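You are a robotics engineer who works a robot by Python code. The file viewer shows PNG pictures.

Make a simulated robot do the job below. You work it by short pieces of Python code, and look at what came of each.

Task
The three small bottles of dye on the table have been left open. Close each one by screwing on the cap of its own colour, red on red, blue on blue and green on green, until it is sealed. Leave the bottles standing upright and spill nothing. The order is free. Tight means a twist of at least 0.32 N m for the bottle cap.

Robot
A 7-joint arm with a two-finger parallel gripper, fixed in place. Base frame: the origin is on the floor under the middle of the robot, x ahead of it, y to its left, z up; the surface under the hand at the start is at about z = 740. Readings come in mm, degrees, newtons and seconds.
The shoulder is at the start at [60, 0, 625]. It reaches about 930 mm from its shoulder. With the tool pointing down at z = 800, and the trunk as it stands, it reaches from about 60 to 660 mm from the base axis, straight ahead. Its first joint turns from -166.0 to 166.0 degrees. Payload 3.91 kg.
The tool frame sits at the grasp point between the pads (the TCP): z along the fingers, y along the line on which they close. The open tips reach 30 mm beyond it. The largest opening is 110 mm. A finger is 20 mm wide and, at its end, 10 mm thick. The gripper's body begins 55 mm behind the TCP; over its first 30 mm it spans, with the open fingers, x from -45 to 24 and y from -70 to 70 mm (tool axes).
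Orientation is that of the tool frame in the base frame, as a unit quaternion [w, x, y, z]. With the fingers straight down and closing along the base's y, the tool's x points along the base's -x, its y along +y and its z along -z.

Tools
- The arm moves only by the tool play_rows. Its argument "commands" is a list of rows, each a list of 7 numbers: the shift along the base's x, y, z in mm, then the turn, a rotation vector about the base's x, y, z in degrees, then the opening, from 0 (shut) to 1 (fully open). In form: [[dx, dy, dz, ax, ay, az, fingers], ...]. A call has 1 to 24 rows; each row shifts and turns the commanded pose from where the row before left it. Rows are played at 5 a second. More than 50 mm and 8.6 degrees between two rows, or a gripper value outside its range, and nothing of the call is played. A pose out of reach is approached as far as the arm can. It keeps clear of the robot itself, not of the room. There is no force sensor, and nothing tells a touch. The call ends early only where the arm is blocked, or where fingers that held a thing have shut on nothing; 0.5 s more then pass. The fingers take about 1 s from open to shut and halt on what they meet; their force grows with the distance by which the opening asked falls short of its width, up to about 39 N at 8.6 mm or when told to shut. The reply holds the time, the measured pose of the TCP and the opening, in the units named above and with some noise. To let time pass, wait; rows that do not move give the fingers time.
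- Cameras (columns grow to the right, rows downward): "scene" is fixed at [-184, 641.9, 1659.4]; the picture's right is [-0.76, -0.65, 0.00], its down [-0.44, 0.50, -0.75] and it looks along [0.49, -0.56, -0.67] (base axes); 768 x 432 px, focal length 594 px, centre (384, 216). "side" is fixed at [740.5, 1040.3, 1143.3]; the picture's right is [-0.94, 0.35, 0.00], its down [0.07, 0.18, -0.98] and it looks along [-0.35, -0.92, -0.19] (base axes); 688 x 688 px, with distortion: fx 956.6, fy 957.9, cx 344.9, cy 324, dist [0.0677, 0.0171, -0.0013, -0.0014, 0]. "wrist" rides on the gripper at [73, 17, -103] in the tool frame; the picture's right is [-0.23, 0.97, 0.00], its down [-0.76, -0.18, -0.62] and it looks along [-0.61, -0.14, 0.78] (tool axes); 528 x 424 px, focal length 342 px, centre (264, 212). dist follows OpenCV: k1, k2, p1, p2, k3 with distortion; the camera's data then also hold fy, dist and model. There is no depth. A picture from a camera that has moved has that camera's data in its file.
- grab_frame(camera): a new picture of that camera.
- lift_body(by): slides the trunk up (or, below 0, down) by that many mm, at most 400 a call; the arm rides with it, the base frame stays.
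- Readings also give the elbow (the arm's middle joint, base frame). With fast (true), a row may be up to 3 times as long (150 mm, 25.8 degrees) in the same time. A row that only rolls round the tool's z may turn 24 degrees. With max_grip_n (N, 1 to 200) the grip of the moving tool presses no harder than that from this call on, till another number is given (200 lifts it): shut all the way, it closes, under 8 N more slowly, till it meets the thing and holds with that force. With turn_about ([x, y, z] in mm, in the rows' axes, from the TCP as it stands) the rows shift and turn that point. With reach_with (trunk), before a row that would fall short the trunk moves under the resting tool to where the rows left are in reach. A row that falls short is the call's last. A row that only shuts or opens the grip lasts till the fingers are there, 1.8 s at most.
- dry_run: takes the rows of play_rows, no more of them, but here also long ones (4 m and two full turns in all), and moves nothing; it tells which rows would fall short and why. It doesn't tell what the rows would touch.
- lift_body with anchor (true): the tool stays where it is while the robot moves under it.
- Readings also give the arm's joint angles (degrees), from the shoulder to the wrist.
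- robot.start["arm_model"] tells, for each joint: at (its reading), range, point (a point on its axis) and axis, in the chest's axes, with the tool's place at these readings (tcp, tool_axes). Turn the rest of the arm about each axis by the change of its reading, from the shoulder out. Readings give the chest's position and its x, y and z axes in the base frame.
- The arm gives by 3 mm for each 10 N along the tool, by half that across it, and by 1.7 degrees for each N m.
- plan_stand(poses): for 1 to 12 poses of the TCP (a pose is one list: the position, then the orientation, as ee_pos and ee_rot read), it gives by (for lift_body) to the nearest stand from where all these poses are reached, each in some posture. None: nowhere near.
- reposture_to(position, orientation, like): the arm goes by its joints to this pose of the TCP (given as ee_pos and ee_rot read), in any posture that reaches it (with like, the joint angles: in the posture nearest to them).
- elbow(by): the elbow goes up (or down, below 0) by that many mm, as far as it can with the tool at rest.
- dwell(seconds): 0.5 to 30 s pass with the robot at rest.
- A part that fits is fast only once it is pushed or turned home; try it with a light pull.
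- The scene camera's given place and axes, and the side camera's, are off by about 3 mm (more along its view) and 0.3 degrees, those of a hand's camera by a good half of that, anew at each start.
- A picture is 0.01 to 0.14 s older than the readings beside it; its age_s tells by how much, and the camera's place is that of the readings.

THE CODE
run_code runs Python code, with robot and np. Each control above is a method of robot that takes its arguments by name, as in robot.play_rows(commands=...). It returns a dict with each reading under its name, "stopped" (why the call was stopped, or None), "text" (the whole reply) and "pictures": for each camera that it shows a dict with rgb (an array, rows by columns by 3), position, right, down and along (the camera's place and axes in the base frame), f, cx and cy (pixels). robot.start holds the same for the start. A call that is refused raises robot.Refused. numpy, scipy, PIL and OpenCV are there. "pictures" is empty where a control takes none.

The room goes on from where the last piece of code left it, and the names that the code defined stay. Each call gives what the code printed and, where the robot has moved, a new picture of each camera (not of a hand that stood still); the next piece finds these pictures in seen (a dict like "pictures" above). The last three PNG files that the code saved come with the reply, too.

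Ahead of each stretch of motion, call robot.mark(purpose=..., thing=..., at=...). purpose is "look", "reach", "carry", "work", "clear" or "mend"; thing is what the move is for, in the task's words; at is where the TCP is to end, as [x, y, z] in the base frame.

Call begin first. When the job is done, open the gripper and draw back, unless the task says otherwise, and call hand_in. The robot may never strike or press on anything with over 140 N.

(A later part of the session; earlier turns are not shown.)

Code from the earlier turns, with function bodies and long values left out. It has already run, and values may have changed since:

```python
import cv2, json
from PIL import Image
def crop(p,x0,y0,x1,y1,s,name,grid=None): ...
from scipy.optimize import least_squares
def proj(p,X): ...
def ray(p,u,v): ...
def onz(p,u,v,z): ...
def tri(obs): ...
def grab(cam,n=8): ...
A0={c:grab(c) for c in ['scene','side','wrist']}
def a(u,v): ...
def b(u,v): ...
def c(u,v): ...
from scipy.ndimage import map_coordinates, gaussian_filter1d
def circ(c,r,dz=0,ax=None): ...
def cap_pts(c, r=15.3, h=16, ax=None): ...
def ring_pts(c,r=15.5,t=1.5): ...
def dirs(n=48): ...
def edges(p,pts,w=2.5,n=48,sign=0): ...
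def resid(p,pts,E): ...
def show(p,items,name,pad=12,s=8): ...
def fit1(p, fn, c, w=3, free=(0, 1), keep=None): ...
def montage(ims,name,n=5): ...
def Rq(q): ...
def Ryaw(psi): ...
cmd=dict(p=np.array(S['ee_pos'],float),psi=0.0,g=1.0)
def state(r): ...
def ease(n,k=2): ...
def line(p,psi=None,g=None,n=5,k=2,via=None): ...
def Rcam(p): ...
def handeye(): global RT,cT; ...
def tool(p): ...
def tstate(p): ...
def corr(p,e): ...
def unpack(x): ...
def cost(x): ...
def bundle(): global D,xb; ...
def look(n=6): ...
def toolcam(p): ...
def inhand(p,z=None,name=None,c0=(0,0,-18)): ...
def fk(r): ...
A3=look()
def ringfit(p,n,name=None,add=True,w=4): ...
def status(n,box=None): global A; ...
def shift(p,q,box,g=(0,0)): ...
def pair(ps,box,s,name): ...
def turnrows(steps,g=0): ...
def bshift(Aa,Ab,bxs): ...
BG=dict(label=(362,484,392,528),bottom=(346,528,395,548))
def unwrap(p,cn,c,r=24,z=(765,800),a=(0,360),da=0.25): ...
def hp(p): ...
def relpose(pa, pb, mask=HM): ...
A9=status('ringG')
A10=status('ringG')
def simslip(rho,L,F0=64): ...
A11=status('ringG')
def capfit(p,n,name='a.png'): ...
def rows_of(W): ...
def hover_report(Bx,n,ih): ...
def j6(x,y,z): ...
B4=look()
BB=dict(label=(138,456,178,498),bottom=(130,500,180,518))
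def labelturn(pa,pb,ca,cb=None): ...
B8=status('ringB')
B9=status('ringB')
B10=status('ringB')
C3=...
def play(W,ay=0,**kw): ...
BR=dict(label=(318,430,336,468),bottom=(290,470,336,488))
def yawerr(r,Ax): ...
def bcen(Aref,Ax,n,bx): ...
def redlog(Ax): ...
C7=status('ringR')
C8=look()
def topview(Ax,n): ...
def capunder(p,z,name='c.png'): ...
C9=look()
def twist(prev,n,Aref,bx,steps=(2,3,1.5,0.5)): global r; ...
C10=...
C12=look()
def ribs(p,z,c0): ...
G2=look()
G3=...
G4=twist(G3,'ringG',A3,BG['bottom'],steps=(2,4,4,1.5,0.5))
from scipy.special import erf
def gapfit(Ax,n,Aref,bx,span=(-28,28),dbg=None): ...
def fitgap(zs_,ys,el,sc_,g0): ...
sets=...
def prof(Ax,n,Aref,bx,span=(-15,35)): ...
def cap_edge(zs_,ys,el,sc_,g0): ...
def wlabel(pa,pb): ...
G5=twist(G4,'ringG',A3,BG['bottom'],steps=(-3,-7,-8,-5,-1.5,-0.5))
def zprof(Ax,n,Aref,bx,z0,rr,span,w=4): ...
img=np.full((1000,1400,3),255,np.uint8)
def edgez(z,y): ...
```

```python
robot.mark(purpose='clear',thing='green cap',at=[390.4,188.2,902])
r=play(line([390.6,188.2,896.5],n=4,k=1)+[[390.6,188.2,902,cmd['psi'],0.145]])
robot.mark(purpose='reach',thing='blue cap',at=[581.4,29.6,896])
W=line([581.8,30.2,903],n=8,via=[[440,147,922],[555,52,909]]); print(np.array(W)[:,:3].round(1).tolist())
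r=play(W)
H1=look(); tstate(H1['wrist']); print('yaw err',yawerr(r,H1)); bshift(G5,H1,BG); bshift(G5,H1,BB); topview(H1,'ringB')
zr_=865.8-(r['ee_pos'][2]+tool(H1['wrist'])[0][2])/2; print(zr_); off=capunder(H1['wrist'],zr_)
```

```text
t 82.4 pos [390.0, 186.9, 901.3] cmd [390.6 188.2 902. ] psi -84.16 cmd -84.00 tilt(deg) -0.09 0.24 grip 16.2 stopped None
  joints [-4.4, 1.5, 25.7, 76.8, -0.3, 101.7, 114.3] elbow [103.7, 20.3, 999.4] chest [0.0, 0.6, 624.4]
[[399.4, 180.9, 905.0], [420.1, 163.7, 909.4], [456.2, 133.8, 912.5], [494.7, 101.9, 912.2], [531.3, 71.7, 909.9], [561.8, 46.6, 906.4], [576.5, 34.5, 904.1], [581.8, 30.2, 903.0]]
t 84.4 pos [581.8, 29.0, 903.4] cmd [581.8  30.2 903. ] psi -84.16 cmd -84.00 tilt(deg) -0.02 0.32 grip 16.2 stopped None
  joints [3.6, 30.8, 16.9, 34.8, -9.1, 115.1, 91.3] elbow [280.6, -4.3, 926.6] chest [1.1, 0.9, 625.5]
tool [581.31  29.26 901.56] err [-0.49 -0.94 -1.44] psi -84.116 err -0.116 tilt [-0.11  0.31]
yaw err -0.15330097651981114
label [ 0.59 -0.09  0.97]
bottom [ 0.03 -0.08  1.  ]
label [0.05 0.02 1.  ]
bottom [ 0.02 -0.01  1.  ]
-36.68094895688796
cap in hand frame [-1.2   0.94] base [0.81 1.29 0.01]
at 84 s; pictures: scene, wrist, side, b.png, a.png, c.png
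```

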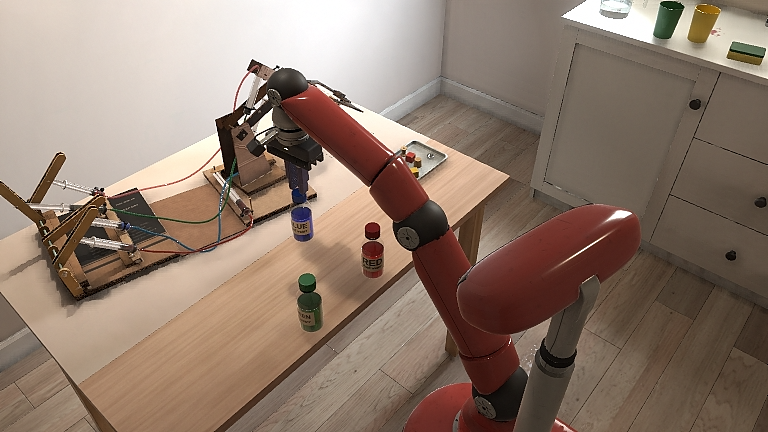

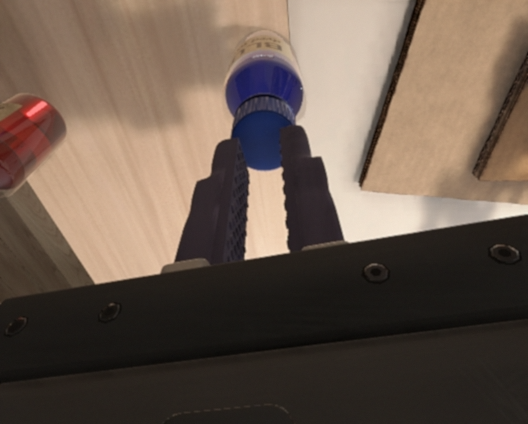

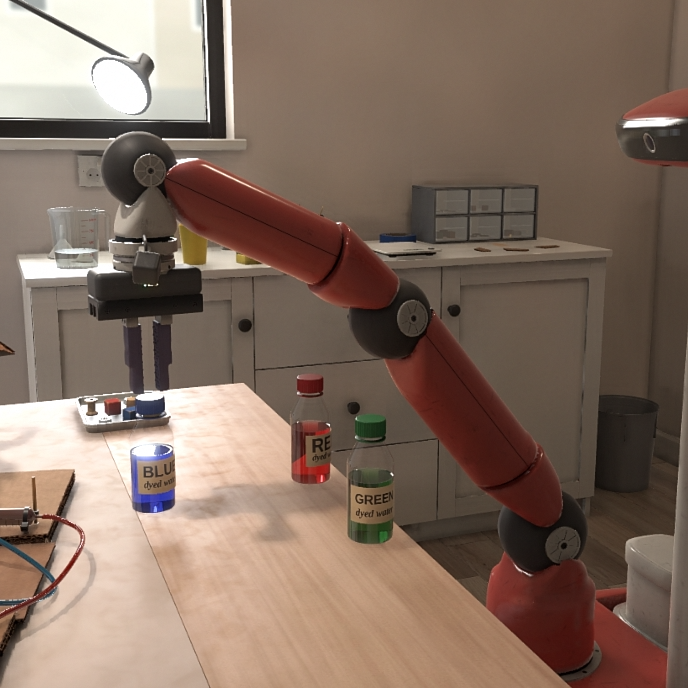

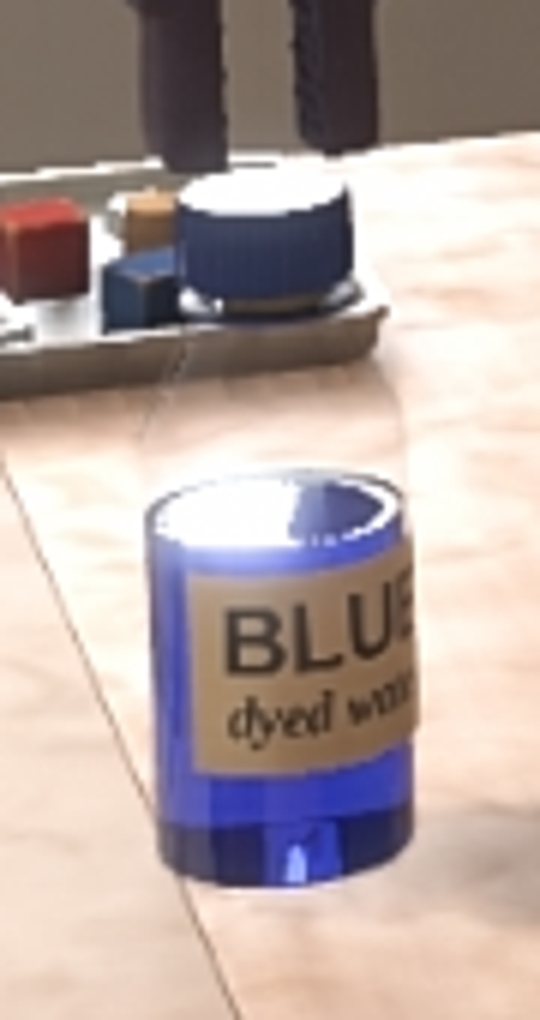

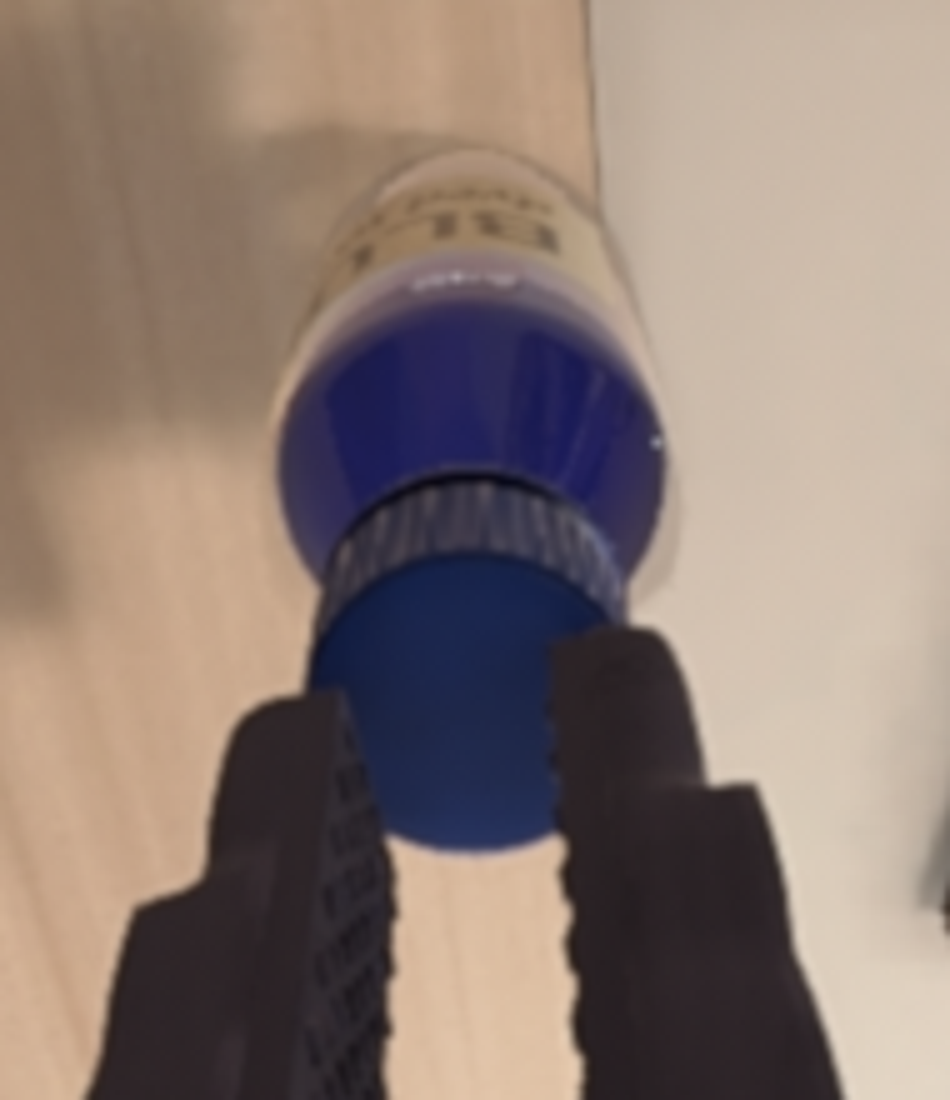

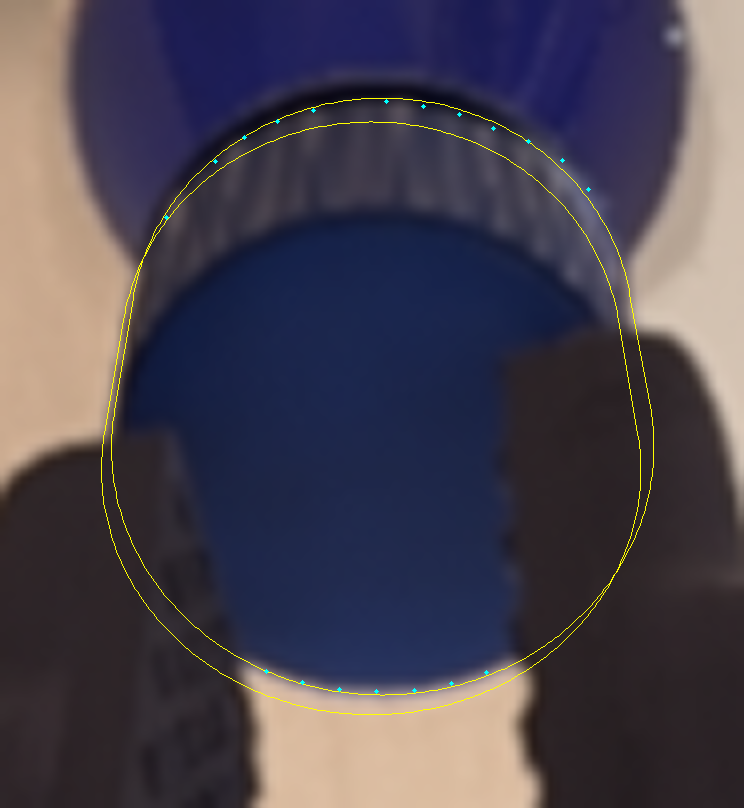

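```python
robot.mark(purpose='work',thing='blue cap',at=[581.5,30,896])
r=play(turnrows([(0,0.1,1.0,-4),(0,0.2,0.05,-4.5),(0,1.9,0.25,-6.3),(0,2.3,0.3,-7.3),(0,2.0,0.25,-6.4),(0,1.1,0.15,-3.5)],g=0.145))
H2=look(); tstate(H2['wrist']); print('yaw err',yawerr(r,H2)); bshift(H1,H2,BB)
if r['ee_pos'][2]>893:
    H3=twist(H2,'ringB',B4,BB['bottom'],steps=(2,4,4,4,1.5,0.5)); topview(H3,'ringB'); print('cap vs bottle',wlabel(H2['wrist'],H3['wrist'])); pair([H2['wrist'],H3['wrist']],(205,20,325,200),5,'c.png')
```

```text
t 86.1 pos [580.7, 31.9, 895.0] cmd [589.4  32.2 871. ] psi -84.32 cmd -84.00 tilt(deg) 1.05 0.13 grip 16.2 stopped None
  joints [3.7, 29.8, 16.7, 38.7, -8.9, 111.5, 91.8] elbow [277.7, -2.8, 933.0] chest [-1.8, 1.3, 626.2]
tool [581.35  32.62 896.03] err [-8.05  0.42 25.03] psi -84.356 err -0.356 tilt [1.02 0.04]
yaw err -0.3324324168356914
label [0.1  0.27 0.99]
bottom [0.04 0.21 0.99]
t 87.6 pos [580.9, 31.8, 895.0] cmd [589.4  32.2 871. ] psi -99.56 cmd -100.00 tilt(deg) 0.69 0.43 grip 16.2 stopped None
  joints [2.5, 30.0, 13.8, 37.9, -7.0, 112.0, 106.3] elbow [279.5, 0.3, 930.9] chest [-1.9, 1.4, 625.9]
>>> yaw err 0.49 bottle (np.float64(0.912), 14.5, 0) ribs [-0.3  -0.05  0.84] bottom [0.54 0.05 1.  ]
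rel [0.542, -0.394, -0.504, 0.59, 0.544, -15.191] n 7891 res/sig 0.52
cap vs bottle (0.79, -0.25, -4)
at 88 s; pictures: scene, wrist, side, b.png, a.png, c.png
```

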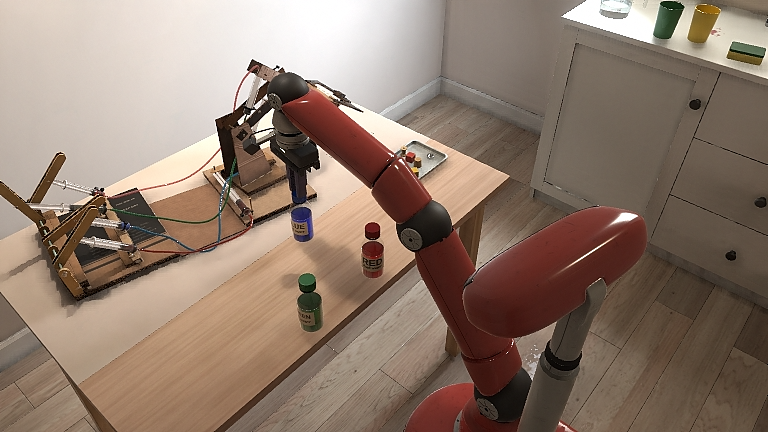

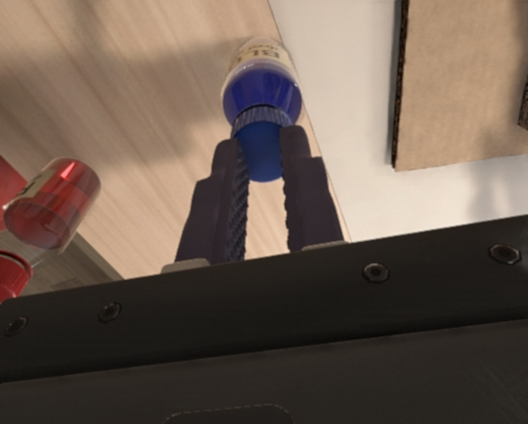

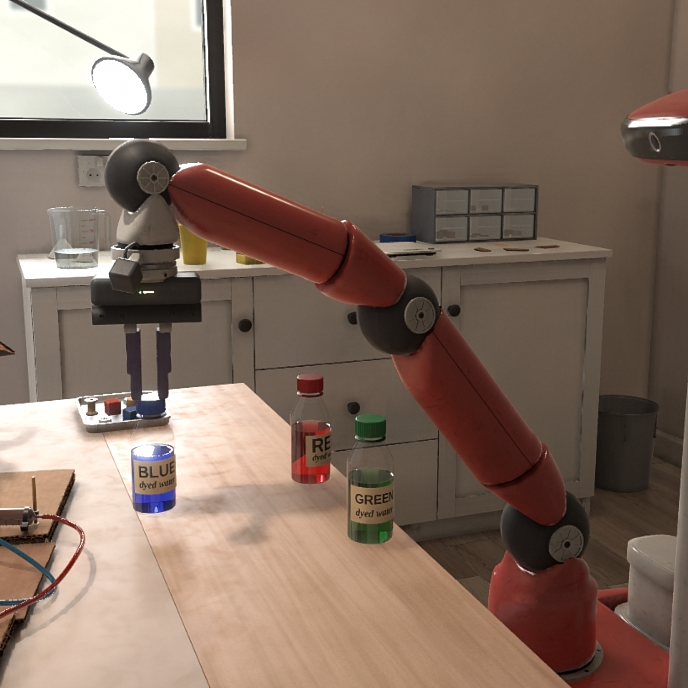

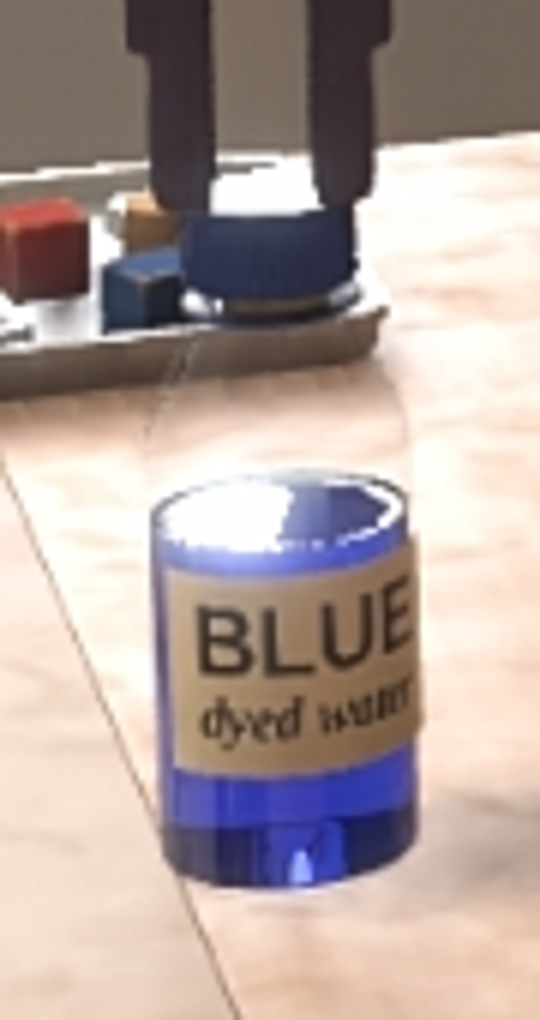

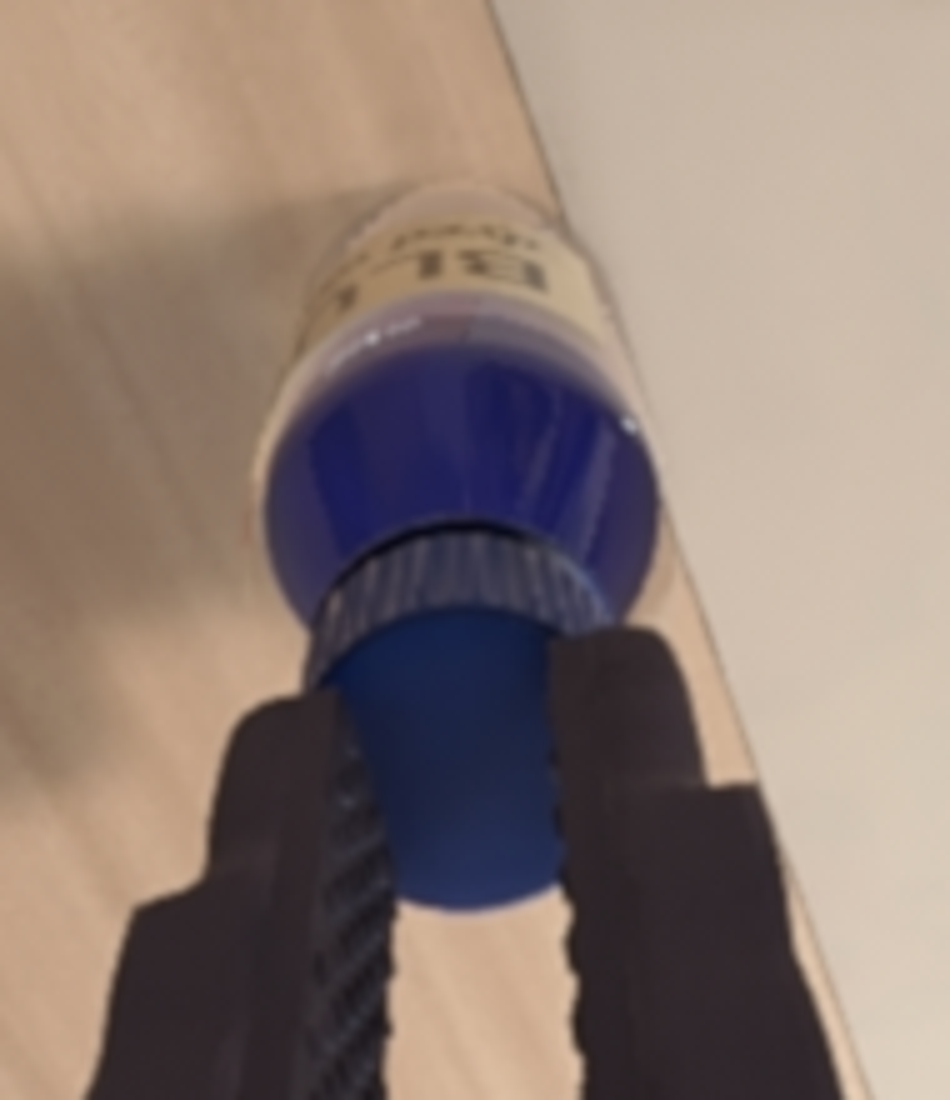

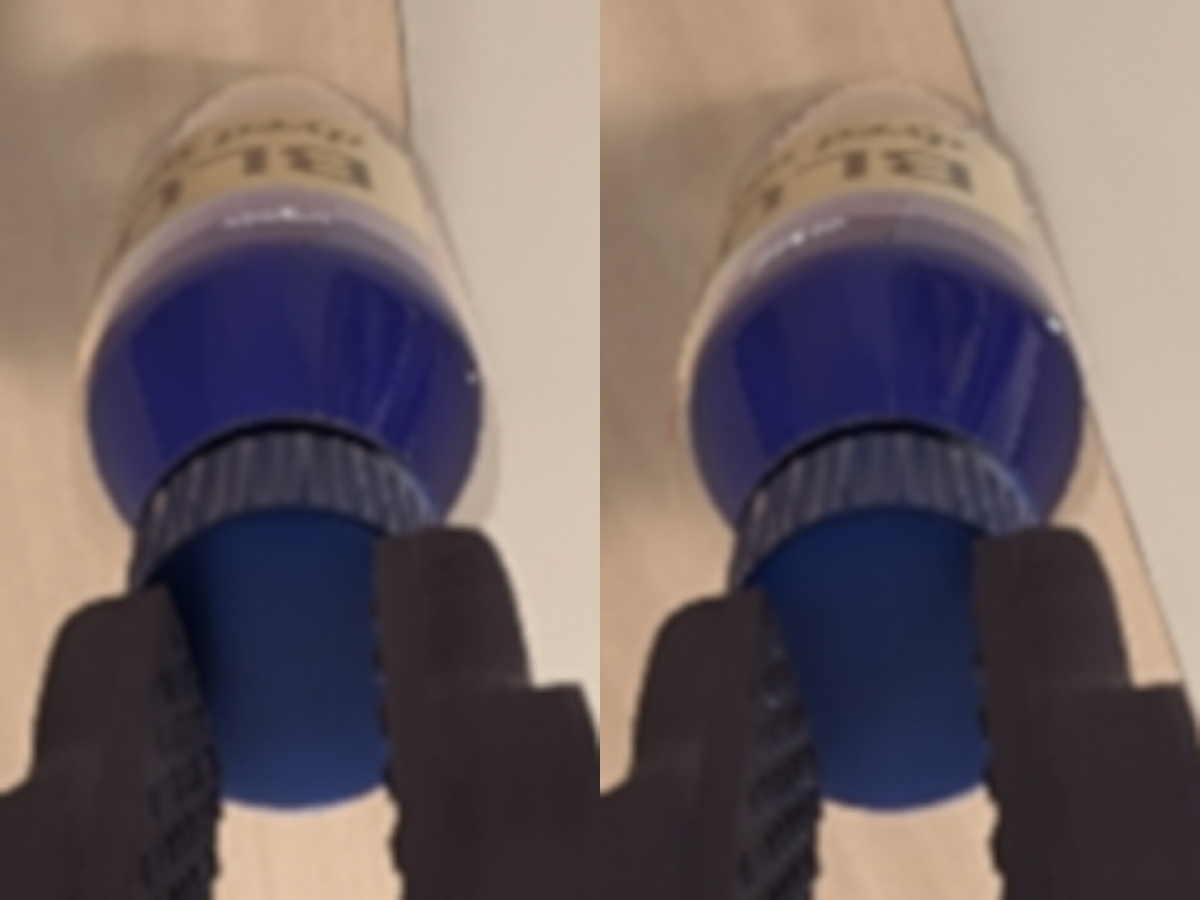

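```python
robot.mark(purpose='clear',thing='blue cap',at=[465,20,948])
ps_=cmd['psi']
W=line([581.6,31.0,896.3],n=4,k=1)+[[580.5,31,901.5,ps_,0.145],[572,30,908,ps_,0.2],[553,28,918,ps_,0.4],[526,26,930,ps_,0.6],[498,23,940,ps_,0.8],[476,21,946,ps_,1.0],[465,20,948,ps_,1.0]]
print([round(j6(*w[:3]),1) for w in W]); dr=robot.dry_run(commands=rows_of(W))['text']; print(dr)
assert 'every row' in dr
r=play(W)
Z=look(); bshift(H3,Z,BB); bshift(H3,Z,BG); bshift(H3,Z,BR)
for n,Aref,bx in (('ringG',A3,BG),('ringB',B4,BB),('ringR',C3,BR)): print(n,'moved',bcen(Aref,Z,n,bx['bottom'])[:2]-D[n][:2])
print('tray',shift(A0['side'],Z['side'],(76,392,128,434)),'model',shift(A0['scene'],Z['scene'],(20,150,260,300)))
crop(Z['side'],110,360,410,570,4,'a.png'); crop(Z['scene'],240,170,420,340,6,'b.png')
```

```text
[np.float64(114.4), np.float64(116.2), np.float64(118.1), np.float64(119.1), np.float64(120.5), np.float64(120.7), np.float64(120.0), np.float64(119.4), np.float64(118.9), np.float64(118.5), np.float64(118.3)]
every row is in reach
t 90.1 pos [463.0, 20.3, 945.5] cmd [465.  20. 948.] psi -99.98 cmd -100.00 tilt(deg) 0.04 0.48 grip 109.9 stopped None
  joints [7.2, 9.1, 12.5, 59.4, -1.6, 111.6, 104.6] elbow [154.0, -3.0, 988.9] chest [0.4, 1.4, 625.2]
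label [-0.28 -0.09  0.98]
bottom [-0.02 -0.1   1.  ]
label [0. 0. 1.]
bottom [0.06 0.02 1.  ]
label [0.01 0.01 0.99]
bottom [-0.03 -0.07  0.99]
ringG moved [-0.95 -1.12]
ringB moved [-0.2  -1.99]
ringR moved [ 2.18 -0.96]
tray [0. 0. 1.] model [-0.  0.  1.]
at 90 s; pictures: scene, wrist, side, a.png, b.png
```

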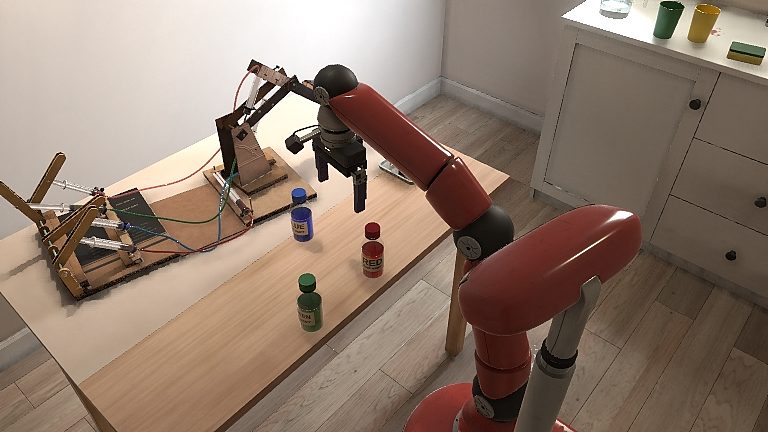

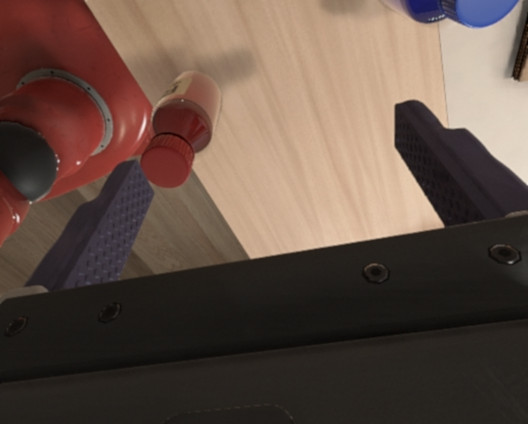

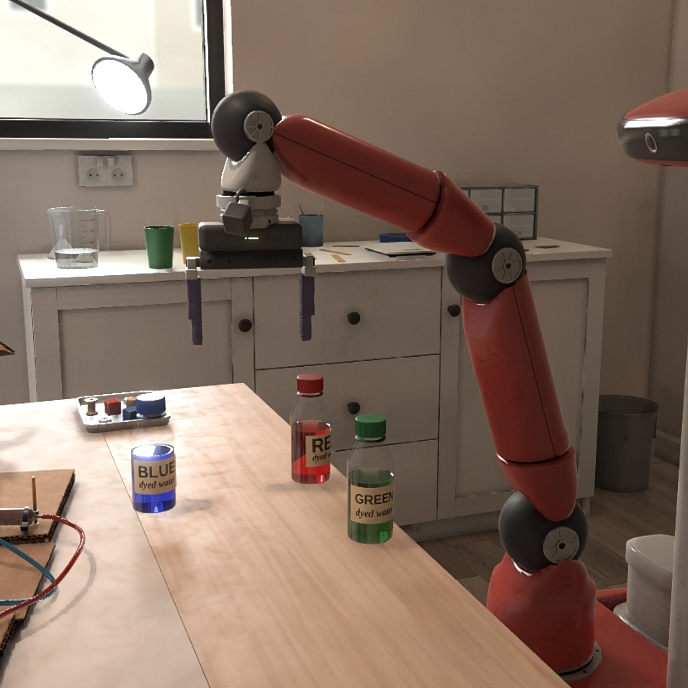

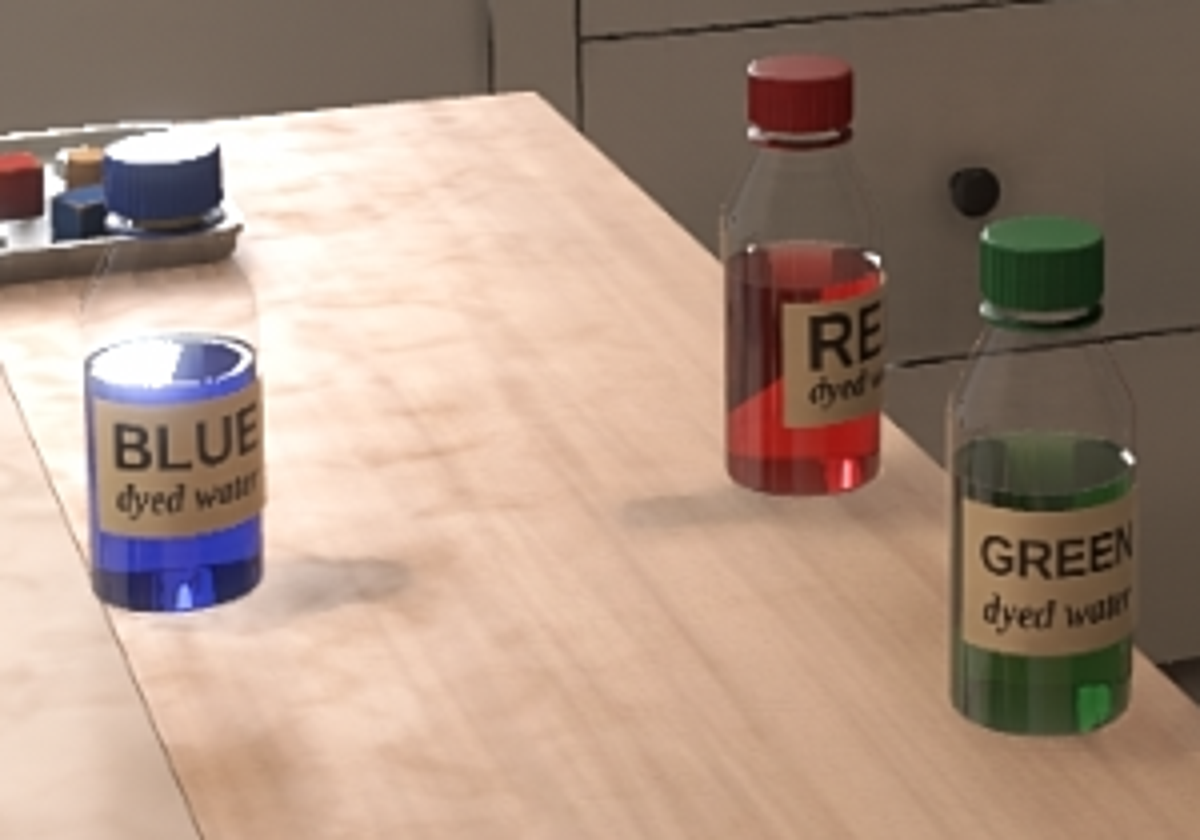

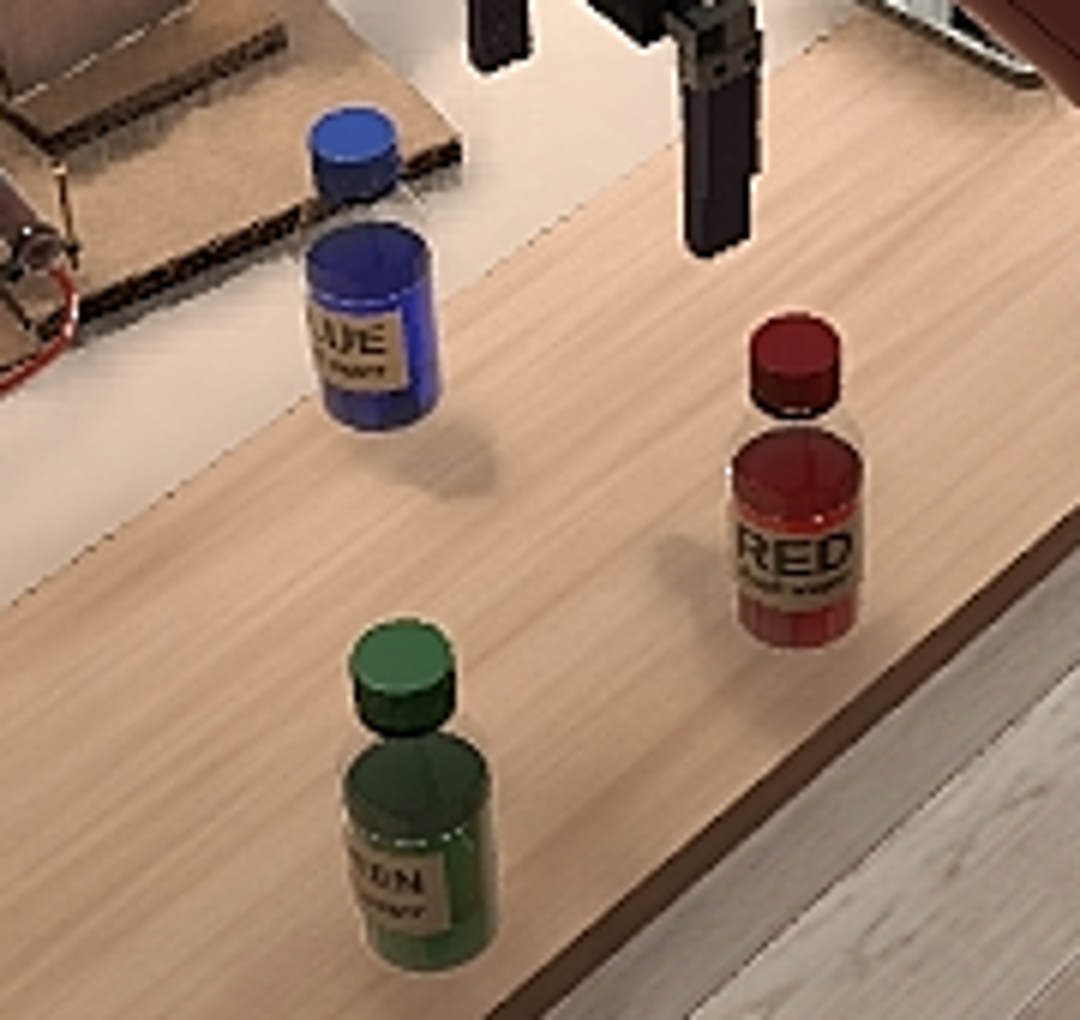

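Request:
hand_in()

```text
Handed in.
```

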